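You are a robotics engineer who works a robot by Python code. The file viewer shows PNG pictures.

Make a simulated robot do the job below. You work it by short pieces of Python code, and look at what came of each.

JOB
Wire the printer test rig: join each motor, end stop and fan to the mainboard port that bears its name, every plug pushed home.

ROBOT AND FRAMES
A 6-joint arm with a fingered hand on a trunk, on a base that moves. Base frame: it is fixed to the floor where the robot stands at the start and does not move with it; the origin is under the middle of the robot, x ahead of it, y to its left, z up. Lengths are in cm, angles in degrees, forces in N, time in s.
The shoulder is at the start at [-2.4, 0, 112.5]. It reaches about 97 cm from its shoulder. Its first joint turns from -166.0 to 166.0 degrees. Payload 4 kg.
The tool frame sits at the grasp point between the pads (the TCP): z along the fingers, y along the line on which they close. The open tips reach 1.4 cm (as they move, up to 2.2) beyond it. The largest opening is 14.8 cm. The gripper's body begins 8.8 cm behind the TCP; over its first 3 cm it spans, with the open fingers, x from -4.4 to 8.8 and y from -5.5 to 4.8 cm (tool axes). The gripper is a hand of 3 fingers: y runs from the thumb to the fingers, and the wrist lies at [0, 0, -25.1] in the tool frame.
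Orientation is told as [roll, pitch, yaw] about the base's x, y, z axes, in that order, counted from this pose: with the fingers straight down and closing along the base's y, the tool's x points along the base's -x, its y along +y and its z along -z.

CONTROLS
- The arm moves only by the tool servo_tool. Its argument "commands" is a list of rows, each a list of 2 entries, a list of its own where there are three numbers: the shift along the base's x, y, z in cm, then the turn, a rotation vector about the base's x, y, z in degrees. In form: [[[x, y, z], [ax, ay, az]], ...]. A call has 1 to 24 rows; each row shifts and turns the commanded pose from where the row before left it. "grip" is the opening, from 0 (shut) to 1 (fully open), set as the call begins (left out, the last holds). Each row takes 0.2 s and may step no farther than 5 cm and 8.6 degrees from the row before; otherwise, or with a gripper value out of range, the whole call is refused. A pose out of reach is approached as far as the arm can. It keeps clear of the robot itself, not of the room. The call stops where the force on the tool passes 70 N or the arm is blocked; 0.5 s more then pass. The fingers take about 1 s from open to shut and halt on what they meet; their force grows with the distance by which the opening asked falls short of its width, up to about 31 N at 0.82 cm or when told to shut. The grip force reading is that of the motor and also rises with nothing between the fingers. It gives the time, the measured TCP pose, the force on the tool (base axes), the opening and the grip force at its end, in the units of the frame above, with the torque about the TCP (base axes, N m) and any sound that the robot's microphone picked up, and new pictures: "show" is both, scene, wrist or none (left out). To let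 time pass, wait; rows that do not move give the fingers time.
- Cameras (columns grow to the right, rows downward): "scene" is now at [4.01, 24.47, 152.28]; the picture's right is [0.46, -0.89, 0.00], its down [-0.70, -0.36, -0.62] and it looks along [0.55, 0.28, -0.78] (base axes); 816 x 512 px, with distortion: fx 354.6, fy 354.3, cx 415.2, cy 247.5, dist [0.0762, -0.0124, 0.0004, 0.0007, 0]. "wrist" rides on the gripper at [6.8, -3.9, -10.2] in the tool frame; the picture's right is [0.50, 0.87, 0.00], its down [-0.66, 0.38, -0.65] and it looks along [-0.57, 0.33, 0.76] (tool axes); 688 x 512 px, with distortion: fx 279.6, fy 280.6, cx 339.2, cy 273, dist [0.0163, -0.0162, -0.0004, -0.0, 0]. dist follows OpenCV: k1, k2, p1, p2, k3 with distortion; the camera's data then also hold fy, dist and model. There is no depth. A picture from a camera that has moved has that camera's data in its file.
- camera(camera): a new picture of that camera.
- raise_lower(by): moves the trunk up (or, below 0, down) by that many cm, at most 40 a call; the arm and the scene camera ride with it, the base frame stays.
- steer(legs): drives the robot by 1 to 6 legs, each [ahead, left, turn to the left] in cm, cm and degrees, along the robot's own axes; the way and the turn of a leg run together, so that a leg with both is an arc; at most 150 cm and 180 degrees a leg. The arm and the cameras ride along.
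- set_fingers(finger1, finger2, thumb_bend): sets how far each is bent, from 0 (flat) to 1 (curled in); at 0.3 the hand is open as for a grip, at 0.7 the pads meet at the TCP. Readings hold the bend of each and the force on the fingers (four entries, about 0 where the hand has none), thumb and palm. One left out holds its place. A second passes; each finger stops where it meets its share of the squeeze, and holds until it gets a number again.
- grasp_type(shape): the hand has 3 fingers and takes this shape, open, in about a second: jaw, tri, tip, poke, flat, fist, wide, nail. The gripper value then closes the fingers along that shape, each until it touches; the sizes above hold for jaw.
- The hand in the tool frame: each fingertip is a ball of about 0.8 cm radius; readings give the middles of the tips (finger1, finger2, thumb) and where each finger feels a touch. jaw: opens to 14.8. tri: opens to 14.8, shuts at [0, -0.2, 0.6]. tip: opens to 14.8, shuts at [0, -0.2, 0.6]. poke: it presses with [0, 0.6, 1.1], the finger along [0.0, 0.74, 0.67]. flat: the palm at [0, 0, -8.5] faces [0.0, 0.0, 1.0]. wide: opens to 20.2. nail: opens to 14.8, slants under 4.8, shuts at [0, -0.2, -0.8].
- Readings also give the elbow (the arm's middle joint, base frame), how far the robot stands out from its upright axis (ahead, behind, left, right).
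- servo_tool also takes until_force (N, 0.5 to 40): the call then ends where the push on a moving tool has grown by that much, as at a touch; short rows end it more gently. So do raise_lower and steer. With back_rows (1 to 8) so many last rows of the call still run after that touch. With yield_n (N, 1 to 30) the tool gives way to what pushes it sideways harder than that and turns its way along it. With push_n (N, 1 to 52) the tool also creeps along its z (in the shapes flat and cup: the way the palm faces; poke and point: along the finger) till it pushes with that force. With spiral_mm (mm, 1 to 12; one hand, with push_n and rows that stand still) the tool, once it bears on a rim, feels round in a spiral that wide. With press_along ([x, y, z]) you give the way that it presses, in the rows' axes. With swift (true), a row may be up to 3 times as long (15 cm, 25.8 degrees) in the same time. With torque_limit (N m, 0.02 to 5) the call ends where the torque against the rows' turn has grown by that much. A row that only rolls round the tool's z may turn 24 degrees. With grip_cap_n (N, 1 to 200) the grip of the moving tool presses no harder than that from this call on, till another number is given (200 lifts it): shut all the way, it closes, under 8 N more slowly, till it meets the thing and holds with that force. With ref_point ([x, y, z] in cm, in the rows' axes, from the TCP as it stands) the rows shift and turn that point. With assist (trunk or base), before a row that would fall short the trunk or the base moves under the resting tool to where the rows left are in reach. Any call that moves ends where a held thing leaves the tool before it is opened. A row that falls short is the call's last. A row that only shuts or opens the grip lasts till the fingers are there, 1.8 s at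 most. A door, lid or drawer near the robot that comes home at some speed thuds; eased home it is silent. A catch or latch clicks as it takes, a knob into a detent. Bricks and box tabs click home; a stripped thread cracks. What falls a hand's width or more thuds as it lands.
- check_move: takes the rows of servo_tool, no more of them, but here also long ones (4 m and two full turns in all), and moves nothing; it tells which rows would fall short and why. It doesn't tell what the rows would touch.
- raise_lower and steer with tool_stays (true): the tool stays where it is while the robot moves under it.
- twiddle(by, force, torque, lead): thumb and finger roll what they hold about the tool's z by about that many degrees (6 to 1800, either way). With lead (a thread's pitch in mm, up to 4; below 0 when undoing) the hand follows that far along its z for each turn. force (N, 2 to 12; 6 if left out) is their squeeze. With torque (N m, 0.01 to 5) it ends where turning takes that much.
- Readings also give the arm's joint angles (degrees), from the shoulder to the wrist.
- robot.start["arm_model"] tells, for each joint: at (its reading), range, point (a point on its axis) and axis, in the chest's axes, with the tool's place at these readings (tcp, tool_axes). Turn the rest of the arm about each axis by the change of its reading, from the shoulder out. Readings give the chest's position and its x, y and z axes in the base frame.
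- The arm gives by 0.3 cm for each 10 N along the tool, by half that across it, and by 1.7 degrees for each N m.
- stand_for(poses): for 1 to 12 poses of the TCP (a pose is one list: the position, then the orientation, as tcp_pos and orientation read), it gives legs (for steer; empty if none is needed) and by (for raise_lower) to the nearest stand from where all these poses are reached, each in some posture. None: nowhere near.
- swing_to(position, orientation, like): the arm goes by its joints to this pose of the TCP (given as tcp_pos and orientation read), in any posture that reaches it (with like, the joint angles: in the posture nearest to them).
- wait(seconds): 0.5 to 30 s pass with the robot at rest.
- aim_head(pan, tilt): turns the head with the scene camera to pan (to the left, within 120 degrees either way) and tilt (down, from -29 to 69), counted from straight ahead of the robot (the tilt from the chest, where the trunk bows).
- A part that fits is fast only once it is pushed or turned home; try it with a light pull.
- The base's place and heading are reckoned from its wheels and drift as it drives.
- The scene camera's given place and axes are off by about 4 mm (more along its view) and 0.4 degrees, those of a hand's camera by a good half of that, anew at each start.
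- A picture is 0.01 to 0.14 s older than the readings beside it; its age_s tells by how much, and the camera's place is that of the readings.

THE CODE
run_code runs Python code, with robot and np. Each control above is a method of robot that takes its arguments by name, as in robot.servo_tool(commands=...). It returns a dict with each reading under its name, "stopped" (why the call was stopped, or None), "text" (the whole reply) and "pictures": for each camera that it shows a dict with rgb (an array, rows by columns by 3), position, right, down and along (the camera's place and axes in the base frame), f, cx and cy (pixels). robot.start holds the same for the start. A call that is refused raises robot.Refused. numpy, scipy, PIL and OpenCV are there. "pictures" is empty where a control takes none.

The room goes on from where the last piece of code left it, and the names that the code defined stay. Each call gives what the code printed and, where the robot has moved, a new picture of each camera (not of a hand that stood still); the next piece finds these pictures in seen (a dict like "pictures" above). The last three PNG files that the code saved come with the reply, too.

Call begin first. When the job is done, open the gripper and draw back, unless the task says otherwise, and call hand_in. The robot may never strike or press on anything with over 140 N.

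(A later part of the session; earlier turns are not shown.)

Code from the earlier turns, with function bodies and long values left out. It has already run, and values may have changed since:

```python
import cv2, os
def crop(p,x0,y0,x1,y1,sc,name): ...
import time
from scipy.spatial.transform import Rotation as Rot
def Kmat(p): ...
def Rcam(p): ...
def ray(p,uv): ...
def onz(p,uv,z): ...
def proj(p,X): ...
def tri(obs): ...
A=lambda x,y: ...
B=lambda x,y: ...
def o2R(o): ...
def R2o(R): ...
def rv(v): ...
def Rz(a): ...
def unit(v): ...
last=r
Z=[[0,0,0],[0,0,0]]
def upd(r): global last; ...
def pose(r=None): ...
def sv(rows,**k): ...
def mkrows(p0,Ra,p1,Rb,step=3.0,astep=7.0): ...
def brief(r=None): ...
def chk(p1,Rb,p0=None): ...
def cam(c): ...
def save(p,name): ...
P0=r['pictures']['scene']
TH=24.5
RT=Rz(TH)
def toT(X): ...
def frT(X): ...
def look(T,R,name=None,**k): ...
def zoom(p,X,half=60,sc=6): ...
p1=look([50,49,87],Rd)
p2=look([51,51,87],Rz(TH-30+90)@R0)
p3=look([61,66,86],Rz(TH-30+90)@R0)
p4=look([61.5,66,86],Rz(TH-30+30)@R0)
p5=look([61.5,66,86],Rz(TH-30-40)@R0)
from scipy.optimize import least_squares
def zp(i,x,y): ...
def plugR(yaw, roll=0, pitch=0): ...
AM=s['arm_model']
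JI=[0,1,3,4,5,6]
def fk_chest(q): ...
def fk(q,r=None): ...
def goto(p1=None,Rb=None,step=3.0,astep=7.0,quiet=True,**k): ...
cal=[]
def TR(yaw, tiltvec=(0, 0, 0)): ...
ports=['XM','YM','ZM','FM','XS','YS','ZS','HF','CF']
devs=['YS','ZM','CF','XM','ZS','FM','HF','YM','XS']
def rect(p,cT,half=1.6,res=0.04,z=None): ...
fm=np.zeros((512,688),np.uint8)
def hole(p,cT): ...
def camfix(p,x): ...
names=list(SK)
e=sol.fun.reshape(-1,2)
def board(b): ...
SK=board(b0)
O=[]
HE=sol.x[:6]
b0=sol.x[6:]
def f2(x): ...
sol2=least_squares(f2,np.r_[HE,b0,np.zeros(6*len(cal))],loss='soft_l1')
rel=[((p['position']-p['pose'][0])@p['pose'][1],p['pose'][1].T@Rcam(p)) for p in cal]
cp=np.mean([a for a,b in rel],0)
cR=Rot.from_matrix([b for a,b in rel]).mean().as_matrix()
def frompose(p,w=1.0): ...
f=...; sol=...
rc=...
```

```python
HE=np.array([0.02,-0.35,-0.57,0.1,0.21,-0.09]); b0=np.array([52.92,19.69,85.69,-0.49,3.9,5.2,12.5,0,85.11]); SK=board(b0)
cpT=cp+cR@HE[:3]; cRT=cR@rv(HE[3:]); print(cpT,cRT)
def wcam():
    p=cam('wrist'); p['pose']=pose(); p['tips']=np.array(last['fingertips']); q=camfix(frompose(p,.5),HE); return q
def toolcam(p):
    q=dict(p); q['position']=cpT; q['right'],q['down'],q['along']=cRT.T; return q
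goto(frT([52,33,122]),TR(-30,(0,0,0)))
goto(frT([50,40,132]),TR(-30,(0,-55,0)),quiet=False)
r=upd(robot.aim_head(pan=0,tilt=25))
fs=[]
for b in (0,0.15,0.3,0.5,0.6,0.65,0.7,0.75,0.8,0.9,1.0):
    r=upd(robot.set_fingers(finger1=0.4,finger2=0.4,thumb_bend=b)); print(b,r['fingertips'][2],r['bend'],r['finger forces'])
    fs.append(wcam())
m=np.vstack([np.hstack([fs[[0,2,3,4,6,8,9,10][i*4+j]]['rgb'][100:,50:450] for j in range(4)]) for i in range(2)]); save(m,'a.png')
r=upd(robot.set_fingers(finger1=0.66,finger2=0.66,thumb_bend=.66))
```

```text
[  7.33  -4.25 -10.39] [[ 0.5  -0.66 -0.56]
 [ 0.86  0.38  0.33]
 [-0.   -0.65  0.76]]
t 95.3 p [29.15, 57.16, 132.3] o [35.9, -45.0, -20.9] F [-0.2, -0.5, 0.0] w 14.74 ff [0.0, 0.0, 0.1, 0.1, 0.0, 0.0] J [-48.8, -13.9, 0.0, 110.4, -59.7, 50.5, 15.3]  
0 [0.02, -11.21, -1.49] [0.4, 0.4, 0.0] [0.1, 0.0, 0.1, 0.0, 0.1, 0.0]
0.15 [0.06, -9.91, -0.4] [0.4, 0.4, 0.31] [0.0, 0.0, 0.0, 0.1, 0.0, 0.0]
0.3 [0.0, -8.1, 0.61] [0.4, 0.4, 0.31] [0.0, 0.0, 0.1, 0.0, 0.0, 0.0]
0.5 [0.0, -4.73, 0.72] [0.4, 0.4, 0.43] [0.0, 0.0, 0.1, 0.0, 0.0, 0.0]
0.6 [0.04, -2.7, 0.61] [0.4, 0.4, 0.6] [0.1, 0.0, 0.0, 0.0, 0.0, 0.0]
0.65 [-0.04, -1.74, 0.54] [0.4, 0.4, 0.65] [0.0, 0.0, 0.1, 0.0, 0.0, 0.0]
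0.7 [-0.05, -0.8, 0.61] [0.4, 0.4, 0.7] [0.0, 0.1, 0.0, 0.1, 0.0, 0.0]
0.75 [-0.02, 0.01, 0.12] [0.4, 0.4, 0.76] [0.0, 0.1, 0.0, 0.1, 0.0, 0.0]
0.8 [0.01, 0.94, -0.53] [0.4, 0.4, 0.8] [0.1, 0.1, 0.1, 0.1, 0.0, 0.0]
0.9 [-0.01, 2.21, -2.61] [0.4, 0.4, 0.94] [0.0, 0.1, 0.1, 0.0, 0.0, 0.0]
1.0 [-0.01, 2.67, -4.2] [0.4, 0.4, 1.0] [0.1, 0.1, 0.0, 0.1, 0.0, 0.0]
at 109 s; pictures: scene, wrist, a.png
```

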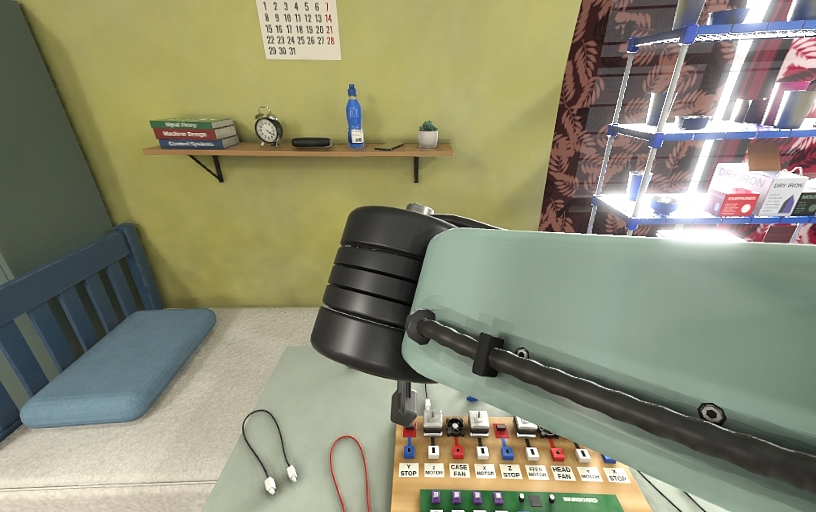

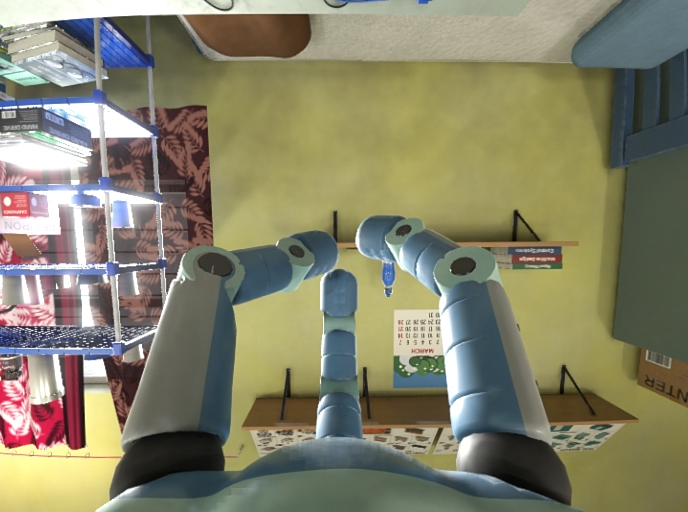

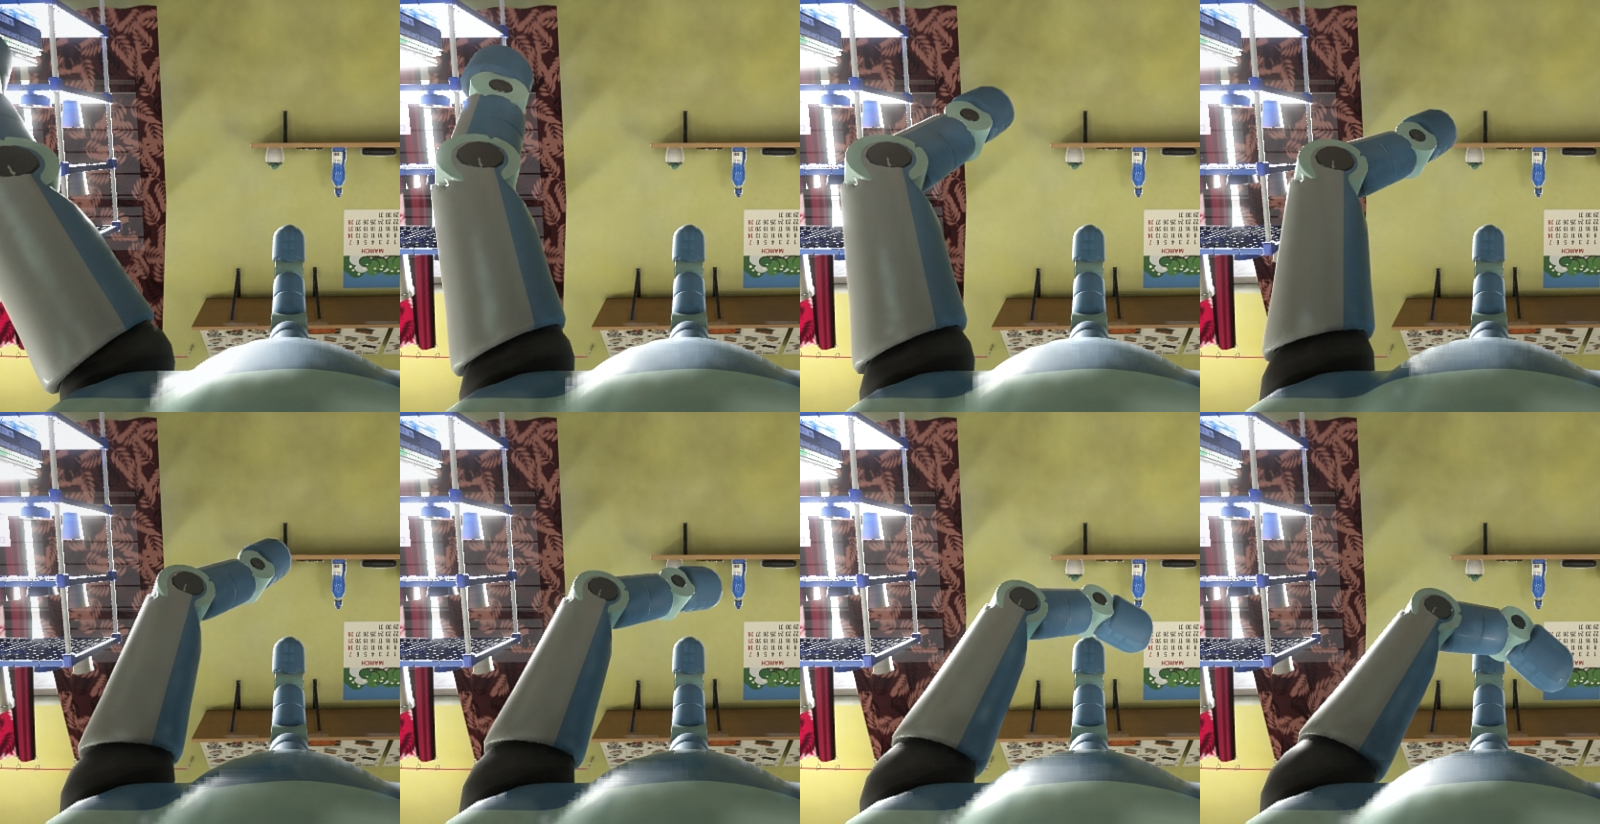

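```python
tc=toolcam(fs[0])
def pin(uv,az,off):
    # finger at azimuth az (deg, tool frame); returns r,z
    e=np.array([np.cos(np.radians(az)),np.sin(np.radians(az)),0]); nrm=np.array([-e[1],e[0],0]); 
    if nrm@cpT<0: nrm=-nrm
    o,d=ray(tc,uv); t=(off-o@nrm)/(d@nrm); X=o+t*d; return np.array([X@e,X[2]])
print('open thumb',pin((131,256),-90,1.0),pin((143,184),-90,.85),'f1',pin((552,257),30,1),pin((535,184),30,.85))
print('.66 thumb',pin((214,264),-90,1.0),pin((296,252),-90,.85),'f1',pin((463,266),30,1),pin((404,231),30,.85),last['fingertips'])
print('jaw .15 thumb',pin((713-512,263),-90,1.0),pin((798-512,241),-90,.85),'f1',pin((978-512,266),30,1),pin((918-512,230),30,.85))
print('nail .15 thumb',pin((683-512,257),-90,1.0),pin((770-512,233),-90,.85),'f1',pin((1019-512,259),30,1),pin((933-512,233),30,.85))
print('thumb 1.0',pin((1433-1200+50,605-412+100),-90,1.0),pin((1518-1200+50,620-412+100),-90,.85))
print('thumb .9',pin((1023-800+50,598-412+100),-90,1.0),pin((1100-800+50,598-412+100),-90,.85))
# plug fit again
Q={id(p):camfix(frompose(p,.5),HE) for p in (p1,p2,p3,p4,p5)}
obs=[(p3,ia0,o) for ia0,o in [((258,180,7),[(0,(140,410)),(1,(358,285)),(2,(430,350)),(3,(228,475)),(4,(130,272)),(5,(328,145)),(6,(445,126)),(7,(470,210)),(8,(497,262))])]]+[(p5,(274,182,7),[(0,(125,568)),(1,(213,365)),(2,(324,395)),(3,(238,587)),(4,(93,450)),(5,(180,257)),(6,(245,195)),(7,(275,270)),(8,(322,295))])]
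def f(x):
    c=x[:3];R=plugR(x[3],x[10]);L,W,H,l,w,h=x[4:10]
    pts=np.array([[-L/2,W/2,H/2],[L/2,W/2,H/2],[L/2,-W/2,H/2],[-L/2,-W/2,H/2],[-L/2,W/2,-H/2],[L/2,W/2,-H/2],[L/2+l,w/2,-h/2],[L/2+l,w/2,h/2],[L/2+l,-w/2,h/2]])@R.T+c
    e=[]
    for p,i,o in obs:
        for k,uv in o: e+=list(proj(Q[id(p)],pts[k])[0]-zp(i,*uv))
    return np.r_[e]
sol=least_squares(f,[30.3,84.7,83,TH+200,2.2,1.2,1.7,.8,.5,1.1,0]); print(sol.x,np.abs(sol.fun).max(),toT(sol.x[:3]))
```

```text
open thumb [ 6.61 -4.75] [ 7.86 -1.56] f1 [ 6.71 -4.83] [ 7.91 -1.53]
.66 thumb [ 4.81 -3.96] [ 2.42 -1.56] f1 [ 4.79 -4.02] [ 3.49 -0.87] [[1.52, 0.93, 0.71], [-1.58, 0.88, 0.73], [0.05, -0.98, 0.1]]
jaw .15 thumb [ 5.13 -4.11] [ 2.9  -1.15] f1 [ 4.87 -4.06] [ 3.57 -0.87]
nail .15 thumb [ 5.85 -4.3 ] [ 3.99 -1.43] f1 [ 5.86 -4.36] [ 4.05 -1.46]
thumb 1.0 [ 2.62 -4.05] [-0.84 -3.  ]
thumb .9 [ 2.98 -3.92] [-0.04 -2.18]
[ 30.39  84.57  82.95 237.67   2.07   0.98   1.49   0.83   0.47   1.02  17.4 ] 1.7200782473885567 [62.73 64.35 82.95]
at 109 s; pictures: none, as the robot has not moved
```

```python
def ortho(p,u0,u1,v0,v1,z,res=0.08,grid=5):
    us=np.arange(u1,u0,-res);vs=np.arange(v1,v0,-res);U,V=np.meshgrid(us,vs,indexing='ij')
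    X=frT(np.stack([U,V,U*0+z],-1).reshape(-1,3));uv=proj(p,X)
    uv[(X-p['position'])@p['along']<0.45*np.linalg.norm(X-p['position'],axis=1)]=-100
    uv=uv.reshape(U.shape+(2,)).astype(np.float32)
    im=cv2.remap(p['rgb'],uv[...,0],uv[...,1],cv2.INTER_CUBIC)
    if grid:
        for u in np.arange(np.ceil(u0/grid)*grid,u1,grid):
            y=int(round((u1-u)/res));cv2.putText(im,'%g'%u,(14,y+4),0,.45,(200,0,200),1);cv2.line(im,(0,y),(12,y),(200,0,200),1)
            for v in np.arange(np.ceil(v0/grid)*grid,v1,grid): cv2.circle(im,(int(round((v1-v)/res)),y),1,(255,0,255),-1)
        for v in np.arange(np.ceil(v0/grid)*grid,v1,grid):
            x=int(round((v1-v)/res));cv2.putText(im,'%g'%v,(x-10,24),0,.45,(200,0,200),1);cv2.line(im,(x,0),(x,10),(200,0,200),1)
    return im
save(ortho(P0,36,104,-38,82,82.4,0.075),'a.png')
r=upd(robot.grasp_type(shape='jaw'))
goto(frT([50,30,120]),TR(-30)); goto(frT([45,-5,112]),TR(-30),quiet=False)
r=upd(robot.aim_head(pan=-10,tilt=50))
```

```text
t 114.8 p [43.0, 13.8, 111.89] o [0.0, 0.0, -5.6] F [0.7, 0.4, -0.6] w 14.78 ff [0.0, 0.0, 0.0, 0.0, 0.0, 0.0] J [32.7, 6.9, 0.0, 101.5, 4.5, 65.2, -94.2]
at 116 s; pictures: scene, wrist, a.png
```

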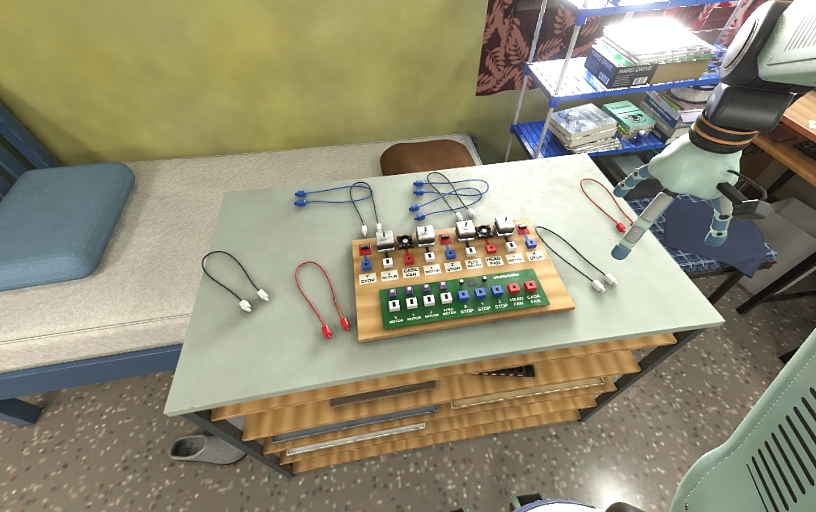

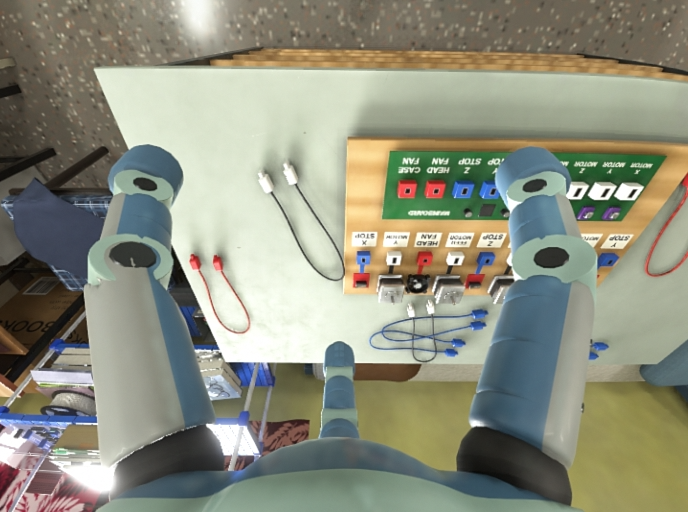

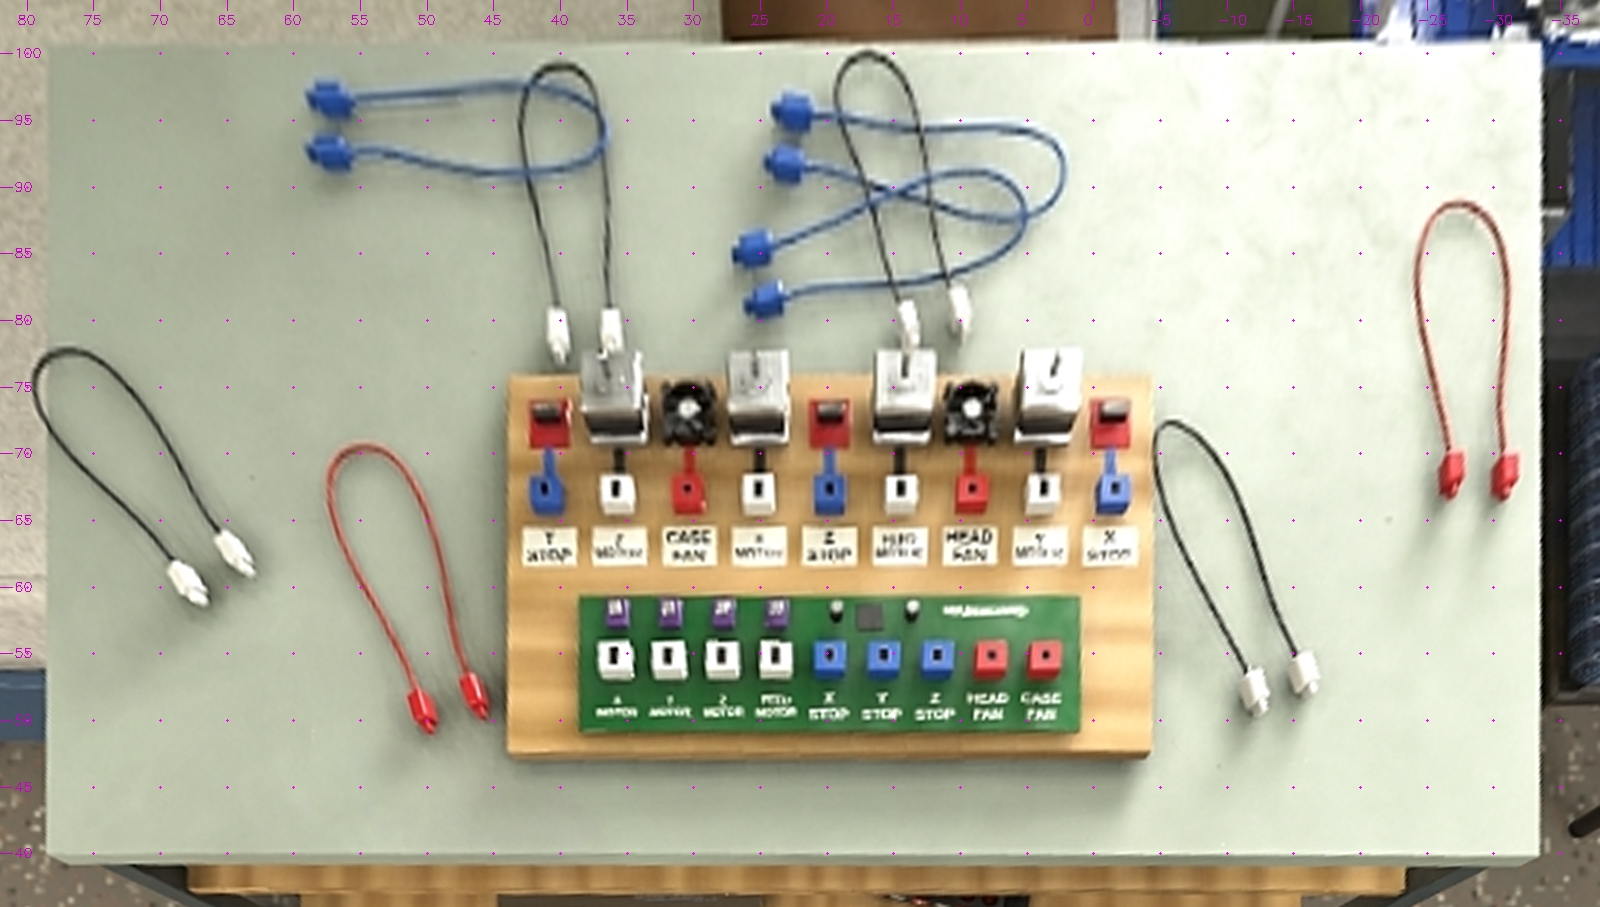

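```python
goto(frT([46,-15,90]),TR(-30),grip=0.3)
goto(frT([45,-20,85]),TR(-30),quiet=False)
r=sv([[[0,0,-0.15],[0,0,0]]]*20,until_force=2.0); print(r['text'])
r=sv([Z]*3); brief(); print(r['mean force'],r['fingertips'])
goto(frT([45,-20,88]),TR(-30))
r=upd(robot.set_fingers(finger2=1.0)); print(r['fingertips'])
r=upd(robot.wait(seconds=0.5)); print(r['fingertips'])
for b in (0.6,0.63,0.66,0.68,0.7):
    r=upd(robot.set_fingers(finger1=b,thumb_bend=b)); print(b,r['fingertips'],r['bend'],r['finger forces'],r['finger_force'])
    if b==0.66: save(wcam(),'a.png')
```

```text
t 119.2 p [49.49, 0.21, 85.24] o [0.0, 0.1, -5.6] F [-0.4, -0.6, 0.0] w 4.38 ff [0.1, 0.0, 0.0, 0.1, 0.0, 0.1] J [43.9, 42.2, 0.0, 93.7, 8.5, 39.0, -110.1]  
clock: 122.2
tcp_pos: [49.45, 0.26, 83.54]
orientation: [0.0, 0.0, -5.6]
contact_force: [0.2, -0.4, -0.2]
wrist_torque: [-0.01, -0.04, 0.03]
gripper_width: 4.43
finger_force: 0.1
shape: jaw
bend: [0.58, 0.58, 0.58]
finger forces: [0.3, 0.0, 0.0, 0.0, 0.0, 0.0]
fingertips: [[2.61, 1.5, 0.57], [-2.68, 1.51, 0.53], [0.05, -3.04, 0.52]]
touch: [[2.43, 1.49, 1.59], -, -]
joint angles: [43.7, 43.8, 0.0, 93.8, 8.7, 37.2, -110.2]
elbow: [27.59, 10.6, 133.85]
joints allow a turn about the tool's z of: [280.0, -60.0]
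trunk travel left (down, up): [-27.4, 4.3]
robot x, y, heading: [-0.07, 19.39, 24.6]
stands out: [43.8, 27.8, 34.6, 44.5]
chest position: [-4.97, 17.02, 112.98]
chest axes: [[0.901, 0.413, -0.133], [-0.4167, 0.9091, 0.0], [0.1209, 0.0554, 0.9911]]
head pan, tilt: [-10.0, 50.1]
stopped in row 13: the force on the tool changed by as much as was asked; the commanded pose now lies on the row's line, as far along as the tool got
t 122.9 p [49.45, 0.26, 83.55] o [0.0, 0.0, -5.6] F [-0.1, -0.2, 0.5] w 4.43 ff [0.3, 0.0, 0.0, 0.0, 0.0, 0.1] J [43.7, 43.8, 0.0, 93.8, 8.7, 37.2, -110.2]  
[0.14, -0.11, 0.31] [[2.61, 1.5, 0.57], [-2.68, 1.51, 0.53], [0.05, -3.04, 0.52]]
[[2.61, 1.5, 0.57], [1.71, -0.86, -2.85], [0.05, -3.04, 0.52]]
[[2.61, 1.5, 0.57], [1.85, -1.14, -4.08], [0.05, -3.04, 0.52]]
0.6 [[2.33, 1.34, 0.61], [1.77, -1.03, -4.54], [0.01, -1.78, -0.15]] [0.6, 1.0, 0.61] [0.0, 0.0, 0.1, 0.0, 0.1, 0.0] 0.0
0.63 [[1.83, 0.96, 0.59], [1.77, -1.03, -4.54], [0.02, -1.38, -0.03]] [0.63, 1.0, 0.64] [0.0, 0.0, 0.0, 0.0, 0.0, 0.0] 0.1
0.66 [[1.32, 0.79, 0.61], [1.77, -1.03, -4.54], [0.02, -0.86, 0.02]] [0.66, 1.0, 0.67] [0.0, 0.0, 0.0, 0.1, 0.0, 0.0] 0.1
0.68 [[1.12, 0.6, 0.61], [1.77, -1.03, -4.54], [-0.01, -0.57, 0.0]] [0.68, 1.0, 0.69] [0.1, 0.0, 0.1, 0.0, 0.1, 0.0] 0.0
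0.7 [[0.88, 0.65, 0.68], [1.77, -1.03, -4.54], [0.02, -0.33, 0.08]] [0.68, 1.0, 0.72] [0.1, 0.1, 0.1, 0.0, 0.0, 0.1] 0.1
at 130 s; pictures: scene, wrist, a.png
```

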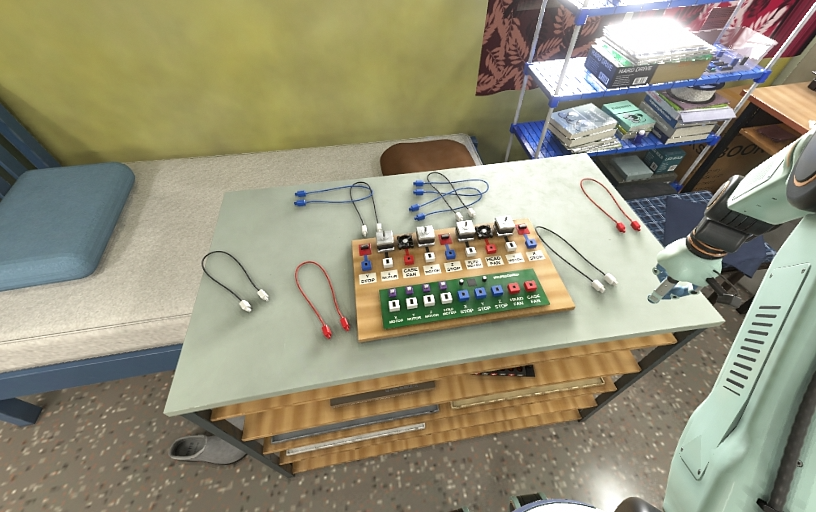

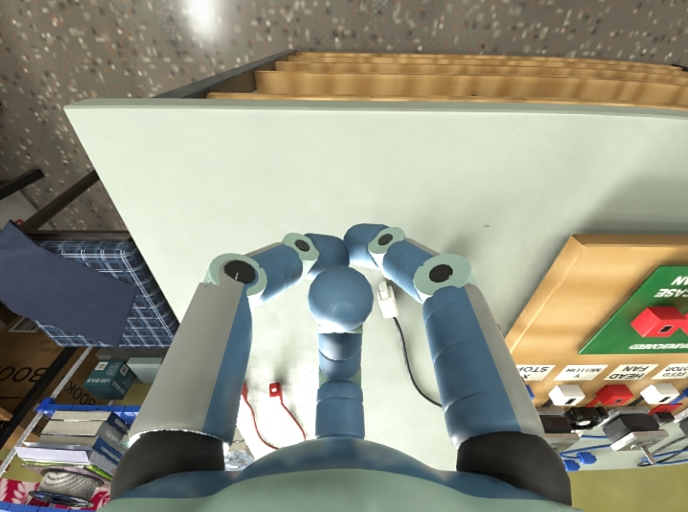

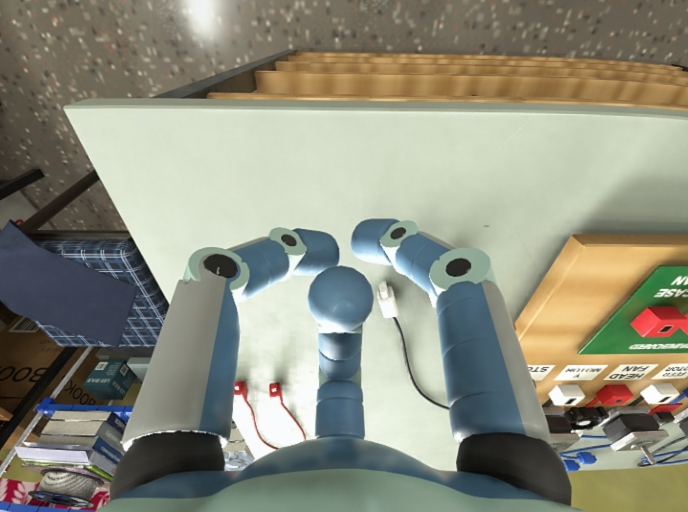

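```python
ZT=82.0
SG=np.array([[a,b,c] for a in(-1,1) for b in(-1,1) for c in(-1,1)],float)
DIM={'red':[2.1,1.05,1.5,.85,.48,.55],'blue':[2.1,1.05,1.5,.85,.48,.78],'white':[2.1,1.05,1.5,.85,.48,1.1]}
def sdpoly(P,pts):
    h=cv2.convexHull(pts.astype(np.float32),returnPoints=False)[:,0]; V=pts[h]; W=np.roll(V,-1,0); E=W-V
    D=P[:,None,:]-V[None]; t=np.clip((D*E).sum(-1)/np.maximum((E*E).sum(-1),1e-9),0,1)
    d=np.sqrt(((D-t[...,None]*E)**2).sum(-1).min(1)); cr=E[None,:,0]*D[...,1]-E[None,:,1]*D[...,0]
    ins=(cr>=0).all(1)|(cr<=0).all(1); return np.where(ins,-d,d)
def pscale(p,X):
    d=unit(X-p['position']); a=unit(np.cross(d,[.3,.5,.8])); b=np.cross(d,a); q=proj(p,[X,X+.1*a,X+.1*b])
    return (np.linalg.norm(q[1]-q[0])+np.linalg.norm(q[2]-q[0]))/.2
def plug_sd(p,c,R,dim,P,rb=0.14,rn=0.07):
    L,W,H,l,w,h=dim; sc=pscale(p,c)
    body=SG*(np.array([L,W,H])/2-rb); nose=SG*(np.array([l+.4,w,h])/2-rn)+[L/2+l/2-.2,0,0]
    return np.minimum(sdpoly(P,proj(p,body@R.T+c))-rb*sc, sdpoly(P,proj(p,nose@R.T+c))-rn*sc)
def fgmap(rgb,col):
    f=rgb.astype(float);r,g,b=f[...,0],f[...,1],f[...,2]
    if col=='red': return np.clip((r-g-15)/100,0,1)
    if col=='blue': return np.clip((b-g-5)/65,0,1)
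def fitplug(obs,c0,R0_,col,dim=None,freedim=False,prior=None,iters=3,fg=None,verbose=True):
    # obs: list of (cam, ignore-mask or None)
    dim=np.array(dim if dim is not None else DIM[col],float); c=np.array(c0,float);R=R0_.copy()
    F=[fg(p) if fg else fgmap(p['rgb'],col) for p,m in obs]
    for it,(band,sig) in enumerate([(12,2.0),(6,1.0),(4,.6),(4,.6)][3-iters:]):
        D=[]
        for (p,m),fmap in zip(obs,F):
            u=proj(p,c)[0];hw=int(2.6*pscale(p,c)+band);hh,ww=fmap.shape
            xs,ys=np.meshgrid(np.arange(max(0,int(u[0])-hw),min(ww,int(u[0])+hw)),np.arange(max(0,int(u[1])-hw),min(hh,int(u[1])+hw)))
            P=np.stack([xs.ravel(),ys.ravel()],1).astype(float);sd=plug_sd(p,c,R,dim,P);k=abs(sd)<band
            cab=proj(p,[c-R[:,0]*(dim[0]/2),c-R[:,0]*(dim[0]/2+1.5)]);E=cab[1]-cab[0];t=np.clip((P-cab[0])@E/(E@E),0,1)
            k&=~((np.linalg.norm(P-cab[0]-t[:,None]*E,axis=1)<0.38*pscale(p,c))&(sd>-1.5))
            if m is not None: k&=~m[ys.ravel(),xs.ravel()].astype(bool)
            if band>8: k&=((xs.ravel()+ys.ravel())%2==0)
            D.append((p,P[k],fmap[ys.ravel()[k],xs.ravel()[k]]))
        def un(x): return c+x[:3],R@rv(x[3:6]*20),(dim+x[6:] if freedim else dim)
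        def f(x):
            cc,RR,dd=un(x)
            e=[1/(1+np.exp(np.clip(plug_sd(p,cc,RR,dd,P)/sig,-30,30)))-y for p,P,y in D]
            if prior: e.append(np.array(prior(cc,RR,dd)))
            return np.concatenate(e)
        sol=least_squares(f,np.zeros(12 if freedim else 6),diff_step=None,x_scale=.1,max_nfev=25,jac=lambda x:np.stack([(f(x+d*2e-3)-f(x-d*2e-3))/4e-3 for d in np.eye(len(x))],1))
        c,R,dim=un(sol.x)
    return c,R,dim,np.sqrt(np.mean(sol.fun**2))
EDG=[(i,j) for i in range(8) for j in range(i) if np.abs(SG[i]-SG[j]).sum()==2]
def overlay(p,plugs,X=None,half=45,sc=6,marks=()):
    X=plugs[0][0] if X is None else X
    im,(x0,y0,_)=zoom(p,X,half,sc)
    tf=lambda uv:tuple(np.round((uv-[x0-.5,y0-.5])*sc-.5).astype(int).tolist())
    for c,R,dim in plugs:
        L,W,H,l,w,h=dim
        for B in (SG*np.array([L,W,H])/2,SG*np.array([l,w,h])/2+[L/2+l/2,0,0]):
            uv=proj(p,B@R.T+c)
            for i,j in EDG: cv2.line(im,tf(uv[i]),tf(uv[j]),(0,255,0),1,cv2.LINE_AA)
    for poly in marks:
        uv=proj(p,poly)
        for i in range(len(uv)): cv2.line(im,tf(uv[i]),tf(uv[i-1]),(255,255,0),1,cv2.LINE_AA)
    return im
def ypr(R): # table-frame yaw, pitch(down +), roll
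    return Rot.from_matrix(RT.T@R).as_euler('ZYX',degrees=True)
q1,q2=Q[id(p1)],Q[id(p2)]; q3=camfix(frompose(cal[0],.5),HE)
t0=time.time();out=[]
for T,y in [([50.4,50.2,82.8],197),([51.5,46.5,82.8],203)]:
    c,R,d,e=fitplug([(q1,fm),(q2,fm)],frT(T),plugR(TH+y),'red',freedim=True); print(toT(c),ypr(R),d,e,time.time()-t0); out.append((c,R,d))
save(np.vstack([np.hstack([overlay(q,[o],half=40,sc=5) for q in (q1,q2,q3)]) for o in out]),'a.png')
```

```text
[50.7  50.3  82.92] [-162.41   -4.1    16.55] [2.14 1.11 1.55 0.8  0.52 0.61] 0.10981773637391722 2.762310743331909
[51.88 46.43 82.88] [-162.24   -0.78    9.44] [2.11 1.18 1.5  0.82 0.54 0.51] 0.08119565358953769 6.47074818611145
at 130 s; pictures: a.png
```

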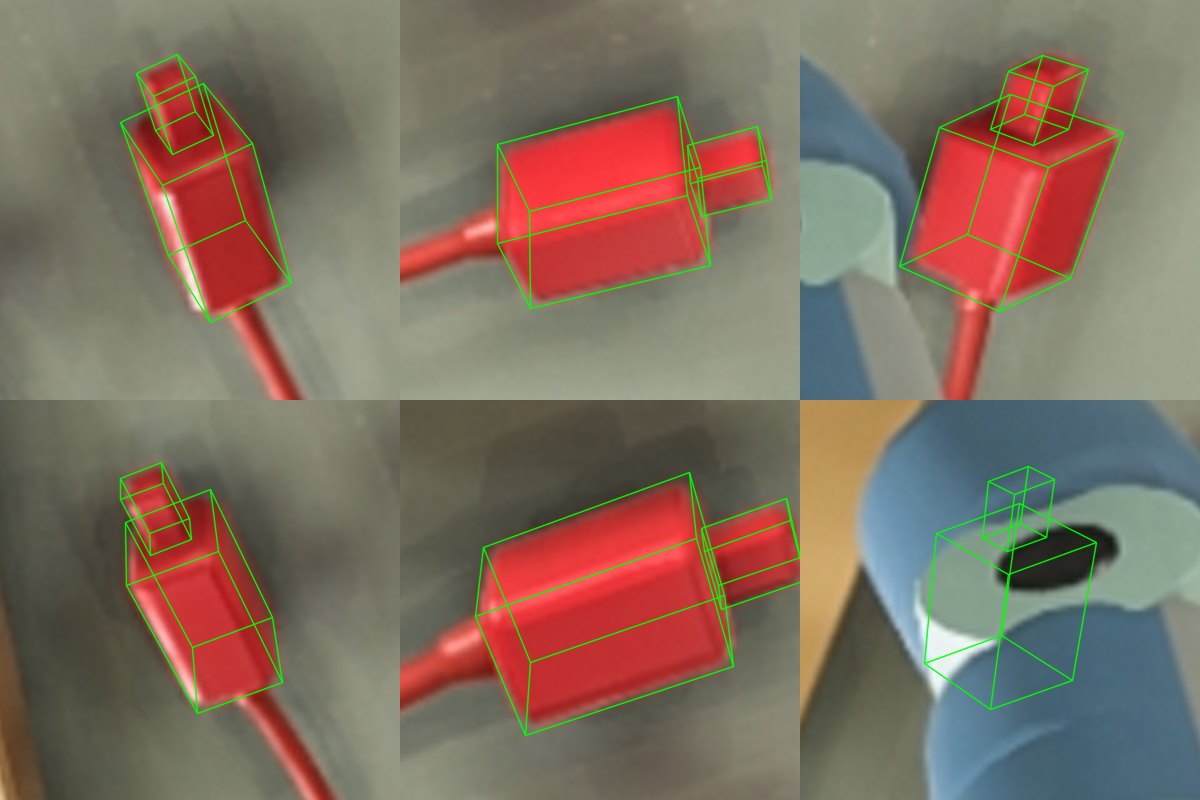

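```python
DIM={'red':[2.12,1.14,1.52,.8,.5,.56],'blue':[2.12,1.14,1.52,.8,.5,.8],'white':[2.12,1.14,1.52,.8,.5,1.12]}
RNG=np.array(AM['range'])
def ik(p,R,q0,chest=None):
    r=chest or last; C=np.array(r['chest axes']).T;c=np.array(r['chest position']); pc=C.T@(np.array(p)-c);Rc=C.T@R
    q=np.array(q0,float)
    for it in range(40):
        pp,RR,pts=fk_chest(q); e=np.r_[pc-pp,20*Rot.from_matrix(Rc@RR.T).as_rotvec()]
        if np.linalg.norm(e)<0.02: break
        Rj=np.eye(3);J=[]
        for k,j in enumerate(JI):
            a=unit(AM['axis'][j]);aw=Rj@a;J.append(np.r_[np.cross(aw,pp-pts[k]),20*aw]);Rj=Rj@rv(a*(q[j]-AM['at'][j]))
        J=np.array(J).T;dq=np.degrees(np.linalg.solve(J.T@J+0.3*np.eye(6),J.T@e));dq*=min(1,15/np.abs(dq).max());q[JI]+=dq
    return q,np.linalg.norm(e)
def shifted(du,dv):
    r=dict(last);r['chest position']=np.array(last['chest position'])+frT([du,dv,0]);return r
def ikbest(p,R,chest=None):
    # elbow-up, wrist not flipped
    r=chest or last;d=toT(np.array(p)-25*R[:,2]-np.array(r['chest position']));best=None
    for j7 in (-120,0,120):
        q,e=ik(p,R,[-np.degrees(np.arctan2(d[1],d[0])),35,0,85,0,55,j7],r)
        q[6]=(q[6]+180)%360-180
        if e<0.1 and q[5]>0 and q[3]>0: return q.round(),True
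    return q.round(),False
E3=np.array([-0.866,0.5,0]);EZ=np.array([0,0,1.]);ES=np.cross(EZ,E3)
HB=np.array([E3,ES,EZ]).T
def handR(z,e3):
    z=unit(z);e3=unit(e3-z*(e3@z));return np.array([e3,np.cross(z,e3),z]).T@HB.T
def graspR(Rp,phi):
    # Rp columns n,w,h ; phi: angle between tool z and nose, third finger on +h side
    n,h=Rp[:,0],Rp[:,2];c,s_=np.cos(np.radians(phi)),np.sin(np.radians(phi))
    return handR(n*c-h*s_,n*s_+h*c)
def handpts(rs=(1.6,1.6,1.6)):
    S=[]
    for az,r_ in zip((30,150,-90),rs):
        e=np.array([np.cos(np.radians(az)),np.sin(np.radians(az)),0])
        ch=[(r_,0.6,.95),(np.interp(r_,[1.8,8.2],[3.55,7.9]),np.interp(r_,[1.8,8.2],[-.87,-1.55]),.9),(np.interp(r_,[1.8,8.2],[4.9,6.65]),np.interp(r_,[1.8,8.2],[-4.05,-4.8]),1.05),(3.8,-9.3,1.2)]
        for a,b in zip(ch,ch[1:]):
            for t in np.linspace(0,1,4): x=np.array(a)*(1-t)+np.array(b)*t;S.append(np.r_[e*x[0]+EZ*x[1],x[2]])
    for z,r_ in [(-12,4.8),(-16,4.5),(-20,5),(-25,6)]: S.append([0,0,z,r_])
    for k in (-1.2,0,1.2): S.append(np.r_[-E3*8.4+ES*k+EZ*-11.0,1.2])
    return np.array(S)
def lowest(p,R,rs=(1.6,1.6,1.6)):
    S=handpts(rs);z=(S[:,:3]@R.T+p)[:,2]-S[:,3];n=len(S)
    return dict(f1=z[:12].min().round(2),f2=z[12:24].min().round(2),th=z[24:36].min().round(2),body=z[36:40].min().round(2),cam=z[40:].min().round(2))
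PT=-0.78*E3+0.6*EZ
c,Rp,_=out[0]
for roll in (0,10,16):
  for phi in (35,40,45):
    Rq=plugR(TH+197.6,roll);R=graspR(Rq,phi);Pw=c-0.3*Rq[:,0]+0.15*Rq[:,2];p=Pw-R@PT
    print(roll,phi,lowest(p,R,(2.4,2.4,2.4)),ikbest(p,R,shifted(0,25)),ikbest(p,R,shifted(0,35))[0])
```

```text
0 35 {'f1': np.float64(81.77), 'f2': np.float64(84.72), 'th': np.float64(81.77), 'body': np.float64(86.13), 'cam': np.float64(82.28)} (array([-12.,  70.,   0.,  52.,  -6., 106., 116.]), True) [ -3.  67.   0.  58. -12. 102. 110.]
0 40 {'f1': np.float64(81.8), 'f2': np.float64(84.55), 'th': np.float64(81.8), 'body': np.float64(86.96), 'cam': np.float64(83.49)} (array([-12.,  65.,   0.,  59.,  -6.,  98., 117.]), True) [ -3.  63.   0.  64. -11.  95. 110.]
0 45 {'f1': np.float64(81.82), 'f2': np.float64(84.37), 'th': np.float64(81.82), 'body': np.float64(87.73), 'cam': np.float64(84.68)} (array([-12.,  61.,   0.,  66.,  -5.,  91., 117.]), True) [ -3.  59.   0.  70. -11.  88. 110.]
10 35 {'f1': np.float64(82.14), 'f2': np.float64(84.68), 'th': np.float64(81.42), 'body': np.float64(86.01), 'cam': np.float64(82.06)} (array([-14.,  70.,   0.,  53., -10., 106., 125.]), True) [ -6.  66.   0.  60. -16. 100. 119.]
10 40 {'f1': np.float64(82.16), 'f2': np.float64(84.51), 'th': np.float64(81.44), 'body': np.float64(86.83), 'cam': np.float64(83.25)} (array([-14.,  65.,   0.,  60., -10.,  98., 126.]), True) [ -6.  62.   0.  66. -16.  93. 120.]
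10 45 {'f1': np.float64(82.18), 'f2': np.float64(84.33), 'th': np.float64(81.46), 'body': np.float64(87.58), 'cam': np.float64(84.43)} (array([-15.,  61.,   0.,  67., -11.,  91., 126.]), True) [ -6.  58.   0.  73. -16.  86. 120.]
16 35 {'f1': np.float64(82.35), 'f2': np.float64(84.62), 'th': np.float64(81.12), 'body': np.float64(85.82), 'cam': np.float64(81.93)} (array([-15.,  70.,   0.,  52., -13., 106., 130.]), True) [ -7.  66.   0.  61. -19. 100. 125.]
16 40 {'f1': np.float64(82.37), 'f2': np.float64(84.45), 'th': np.float64(81.23), 'body': np.float64(86.62), 'cam': np.float64(83.09)} (array([-16.,  65.,   0.,  60., -13.,  98., 131.]), True) [ -7.  62.   0.  67. -19.  93. 125.]
16 45 {'f1': np.float64(82.4), 'f2': np.float64(84.27), 'th': np.float64(81.25), 'body': np.float64(87.36), 'cam': np.float64(84.24)} (array([-16.,  61.,   0.,  67., -14.,  91., 132.]), True) [ -7.  58.   0.  73. -19.  86. 126.]
at 130 s; pictures: none, as the robot has not moved
```

```python
def path(p0,Ra,p1,Rb,wrap=0,step=3.0,astep=7.5,ref=None):
    ref=np.zeros(3) if ref is None else np.array(ref)
    za,zb=Ra[:,2],Rb[:,2];ax=np.cross(za,zb);an=np.degrees(np.arctan2(np.linalg.norm(ax),za@zb));ax=unit(ax) if an>1e-6 else np.array([1.,0,0])
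    M=(rv(ax*an)@Ra).T@Rb;psi=np.degrees(np.arctan2(M[1,0],M[0,0]))+360*wrap
    n=max(1,int(np.ceil(max(np.linalg.norm(p1-p0)/step,np.hypot(an,psi)/astep))))
    a,b=p0+Ra@ref,p1+Rb@ref;out=[]
    for t in np.linspace(0,1,n+1):
        R=rv(ax*an*t)@Ra@Rz(psi*t);out.append((a*(1-t)+b*t-R@ref,R))
    return out
def feasible(W,q0=None):
    q=np.array(last['joint angles'] if q0 is None else q0,float)
    for p,R in W[1:]:
        q,e=ik(p,R,q)
        if e>0.3: return False,('reach',q.round())
        for j in JI:
            if not RNG[j,0]+1<q[j]<RNG[j,1]-1: return False,('joint',j,q.round())
    return True,q
def torows(W): return [[(b[0]-a[0]).tolist(),Rot.from_matrix(b[1]@a[1].T).as_rotvec(degrees=True).tolist()] for a,b in zip(W,W[1:])]
def runrows(rows,**k):
    for i in range(0,len(rows),24):
        r=sv(rows[i:i+24],**k)
        bad=[l for l in r['text'].split('\n') if any(w in l for w in('reach','short','sound','heard','left the','click'))]
        if bad: print('!!',bad)
        if r['stopped']: print('STOPPED',r['stopped']); return False
        if any('reach' in l for l in bad): return False
    return True
class Halt(Exception): pass
def move(p1=None,Rb=None,step=3.0,astep=7.5,ref=None,soft=False,**k):
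    p0,Ra=pose();p1=p0 if p1 is None else np.array(p1,float);Rb=Ra if Rb is None else Rb;why=[]
    C=sorted([path(p0,Ra,p1,Rb,w,step,astep,ref) for w in(0,1,-1)],key=len)
    for W in C[:2]:
        ok,q=feasible(W)
        if ok:
            ok=runrows(torows(W),**k)
            if not ok and not soft: raise Halt('move ended early')
            return ok
        why.append(q)
    raise Halt('infeasible %s'%why)
def wlook(p,R,**k):
    move(p,R,**k); return wcam()
def viewR(azim,tilt=0):
    # camera stands on the side 'azim' (table frame) of the tool; tilt>0 leans the hand toward that side
    a=RT@np.array([np.cos(np.radians(azim)),np.sin(np.radians(azim)),0]);z=-np.array([0,0,1.])*np.cos(np.radians(tilt))-a*np.sin(np.radians(tilt))
    return handR(z,-a)
r=upd(robot.grasp_type(shape='jaw'))
move(frT([48,18,103]),viewR(180))
r=upd(robot.steer(legs=[[0,30,0]])); print(r['robot x, y, heading'],r['stopped'])
v1=wlook(frT([50.7,50.3,88]),viewR(130))
v2=wlook(frT([50.7,50.3,88]),viewR(50))
brief()
c,Rp,d,e=fitplug([(v1,fm),(v2,fm)],out[0][0],out[0][1],'red',iters=3); print(toT(c),ypr(Rp),e)
save(np.hstack([overlay(q,[(c,Rp,d)],half=40,sc=5) for q in (v1,v2)]),'a.png')
```

```text
[-12.6, 45.96, 25.2] None
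t 142.2 p [25.25, 66.88, 87.78] o [-0.1, 0.1, -135.9] F [0.3, -0.5, -0.2] w 14.77 ff [0.0, 0.1, 0.1, 0.1, 0.0, 0.1] J [-3.9, 27.7, 0.0, 114.3, -0.9, 30.2, 75.6]  
[50.78 50.13 83.07] [-163.28   -3.41   11.01] 0.10076799291176397
at 142 s; pictures: scene, wrist, a.png
```

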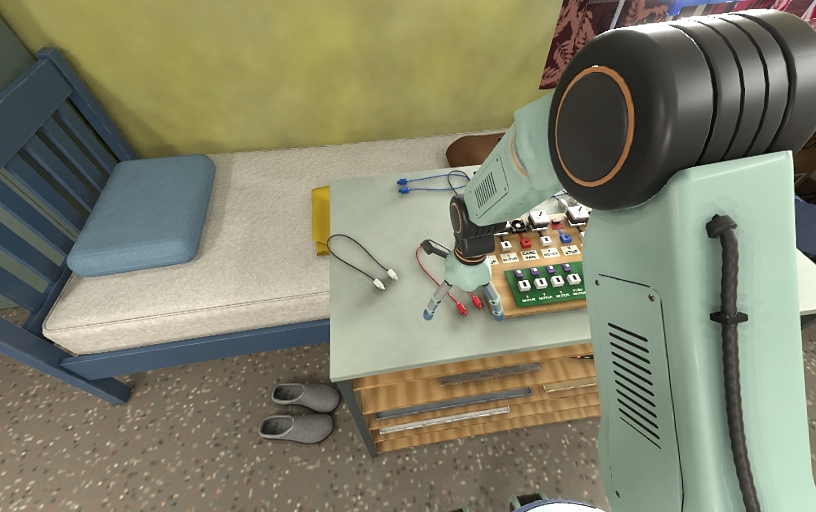

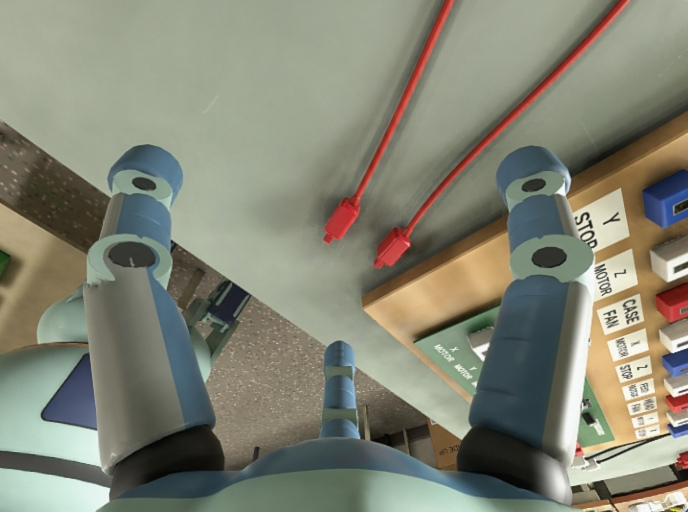

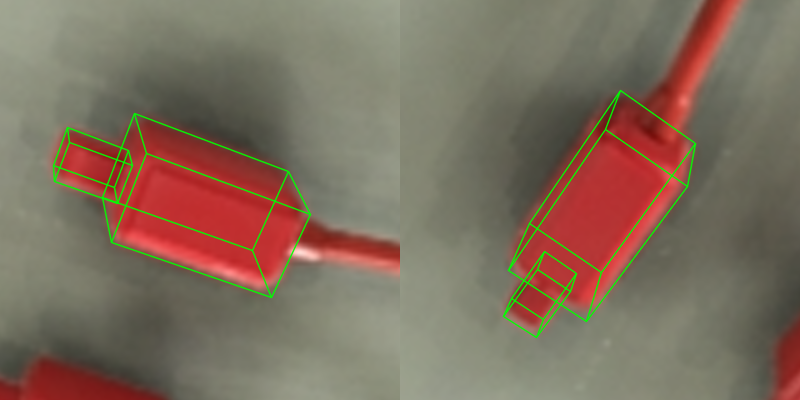

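```python
Rq=plugR(TH+197,0);R=graspR(Rq,40);Pw=c-0.3*Rq[:,0];Pw[2]=83.1;p=Pw-R@PT
move(frT([52,50.5,92]),viewR(30),grip=0.17)
move(p+[0,0,3],R)
g1=wcam()
ok=move(p,R,step=0.5,until_force=1.5,soft=True);brief();print(last.get('touch'),last['fingertips'],toT(p),toT(pose()[0]))
g2=wcam()
save(np.hstack([overlay(q,[(c,Rp,d)],half=60,sc=5) for q in (g1,g2)]),'a.png')
```

```text
STOPPED stopped in row 6: the force on the tool changed by as much as was asked; the commanded pose now lies on the row's line, as far along as the tool got
t 147.3 p [25.66, 66.96, 84.12] o [30.7, -41.7, 179.7] F [-0.7, -0.3, 0.3] w 2.49 ff [0.1, 0.0, 0.1, 0.0, 0.5, 0.0] J [-7.3, 63.9, 0.0, 60.9, -7.5, 97.3, 113.8] STOP stopped in row 6: the force on the tool changed by as much as was asked; the commanded pose now lies on the row's line, as far along as the tool got
[None, None, [0.49, -2.18, 1.47]] [[1.66, 1.03, 0.6], [-1.7, 1.01, 0.61], [-0.01, -1.95, 0.59]] [51.02 50.21 84.08] [51.12 50.29 84.12]
at 147 s; pictures: scene, wrist, a.png
```

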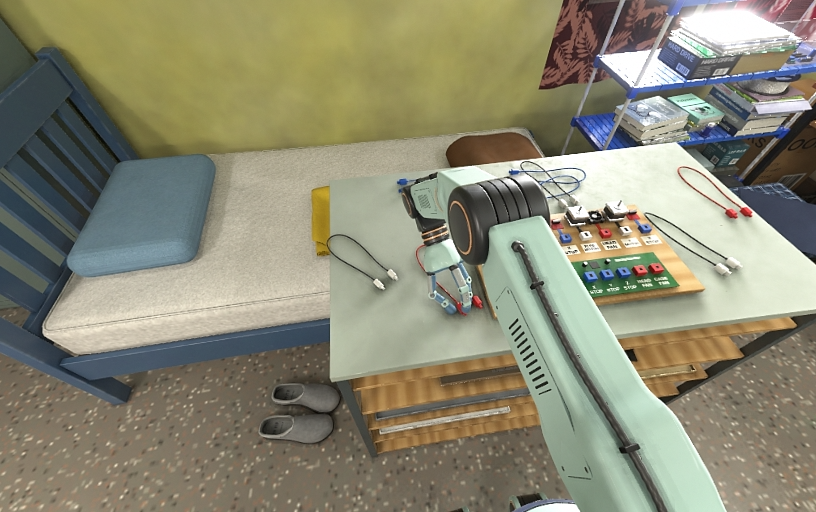

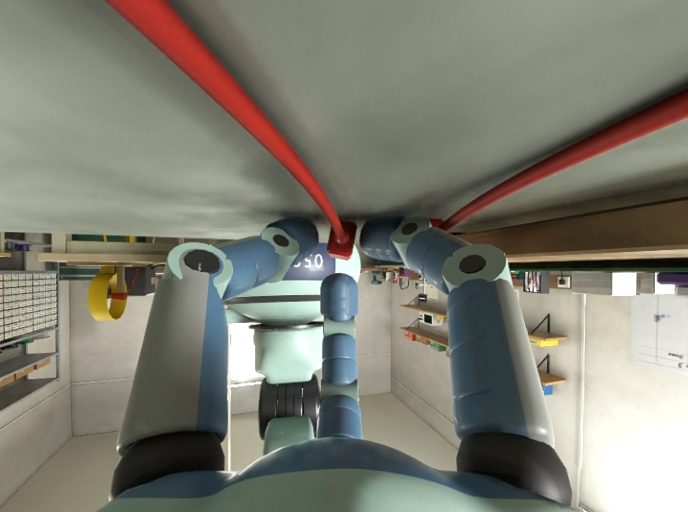

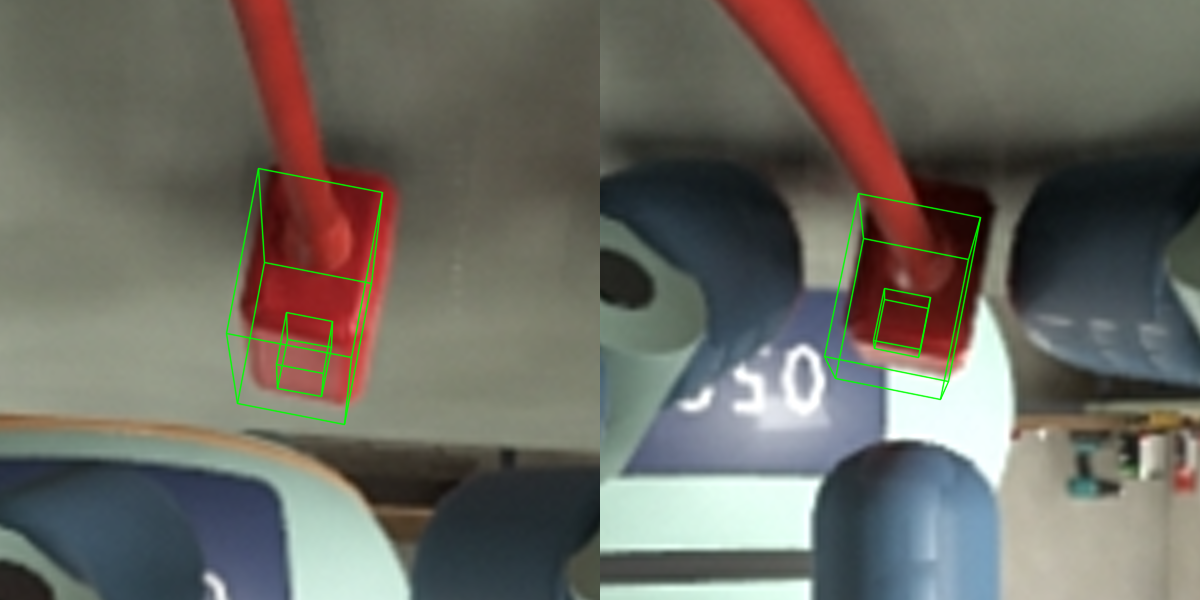

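```python
def fing(r=None):
    r=r or last; T=np.array(r['fingertips'])@HB
    print('tips(e3,s,z)',T.round(2).tolist(),'touch',[None if t is None else (np.array(t)@HB).round(2).tolist() for t in (r.get('touch') or [])],'ff',r['finger forces'],'gf',r['finger_force'],'F',r['contact_force'])
r=sv([Z]*6,grip=0.0,grip_cap_n=8);fing()
h1=wcam()
sv([[[0,0,.5],[0,0,0]]]*4+[[[0,0,1],[0,0,0]]]*3);fing()
h2=wcam()
def handzoom(p,half=60,sc=5): 
    return zoom(toolcam(p),PT,half,sc)[0]
save(np.hstack([handzoom(h1),handzoom(h2)]),'a.png')
```

```text
tips(e3,s,z) [[-0.77, -1.38, 0.46], [0.66, 0.07, 0.46], [-0.67, 1.1, 0.5]] touch [[-0.76, -0.66, 0.59], [0.29, 0.11, 1.0], [-0.6, 0.51, 0.55]] ff [3.3, 3.1, 0.0, 0.1, 3.1, 0.1] gf 5.1 F [0.0, -0.5, 0.6]
tips(e3,s,z) [[-0.6, -1.33, 0.6], [0.66, 0.07, 0.46], [-0.67, 1.1, 0.5]] touch [[-0.67, -0.63, 0.48], [0.33, 0.1, 1.11], [-0.65, 0.57, 0.46]] ff [3.5, 3.0, 0.0, 0.0, 3.3, 0.0] gf 5.6 F [0.3, 0.0, -0.4]
at 151 s; pictures: scene, wrist, a.png
```

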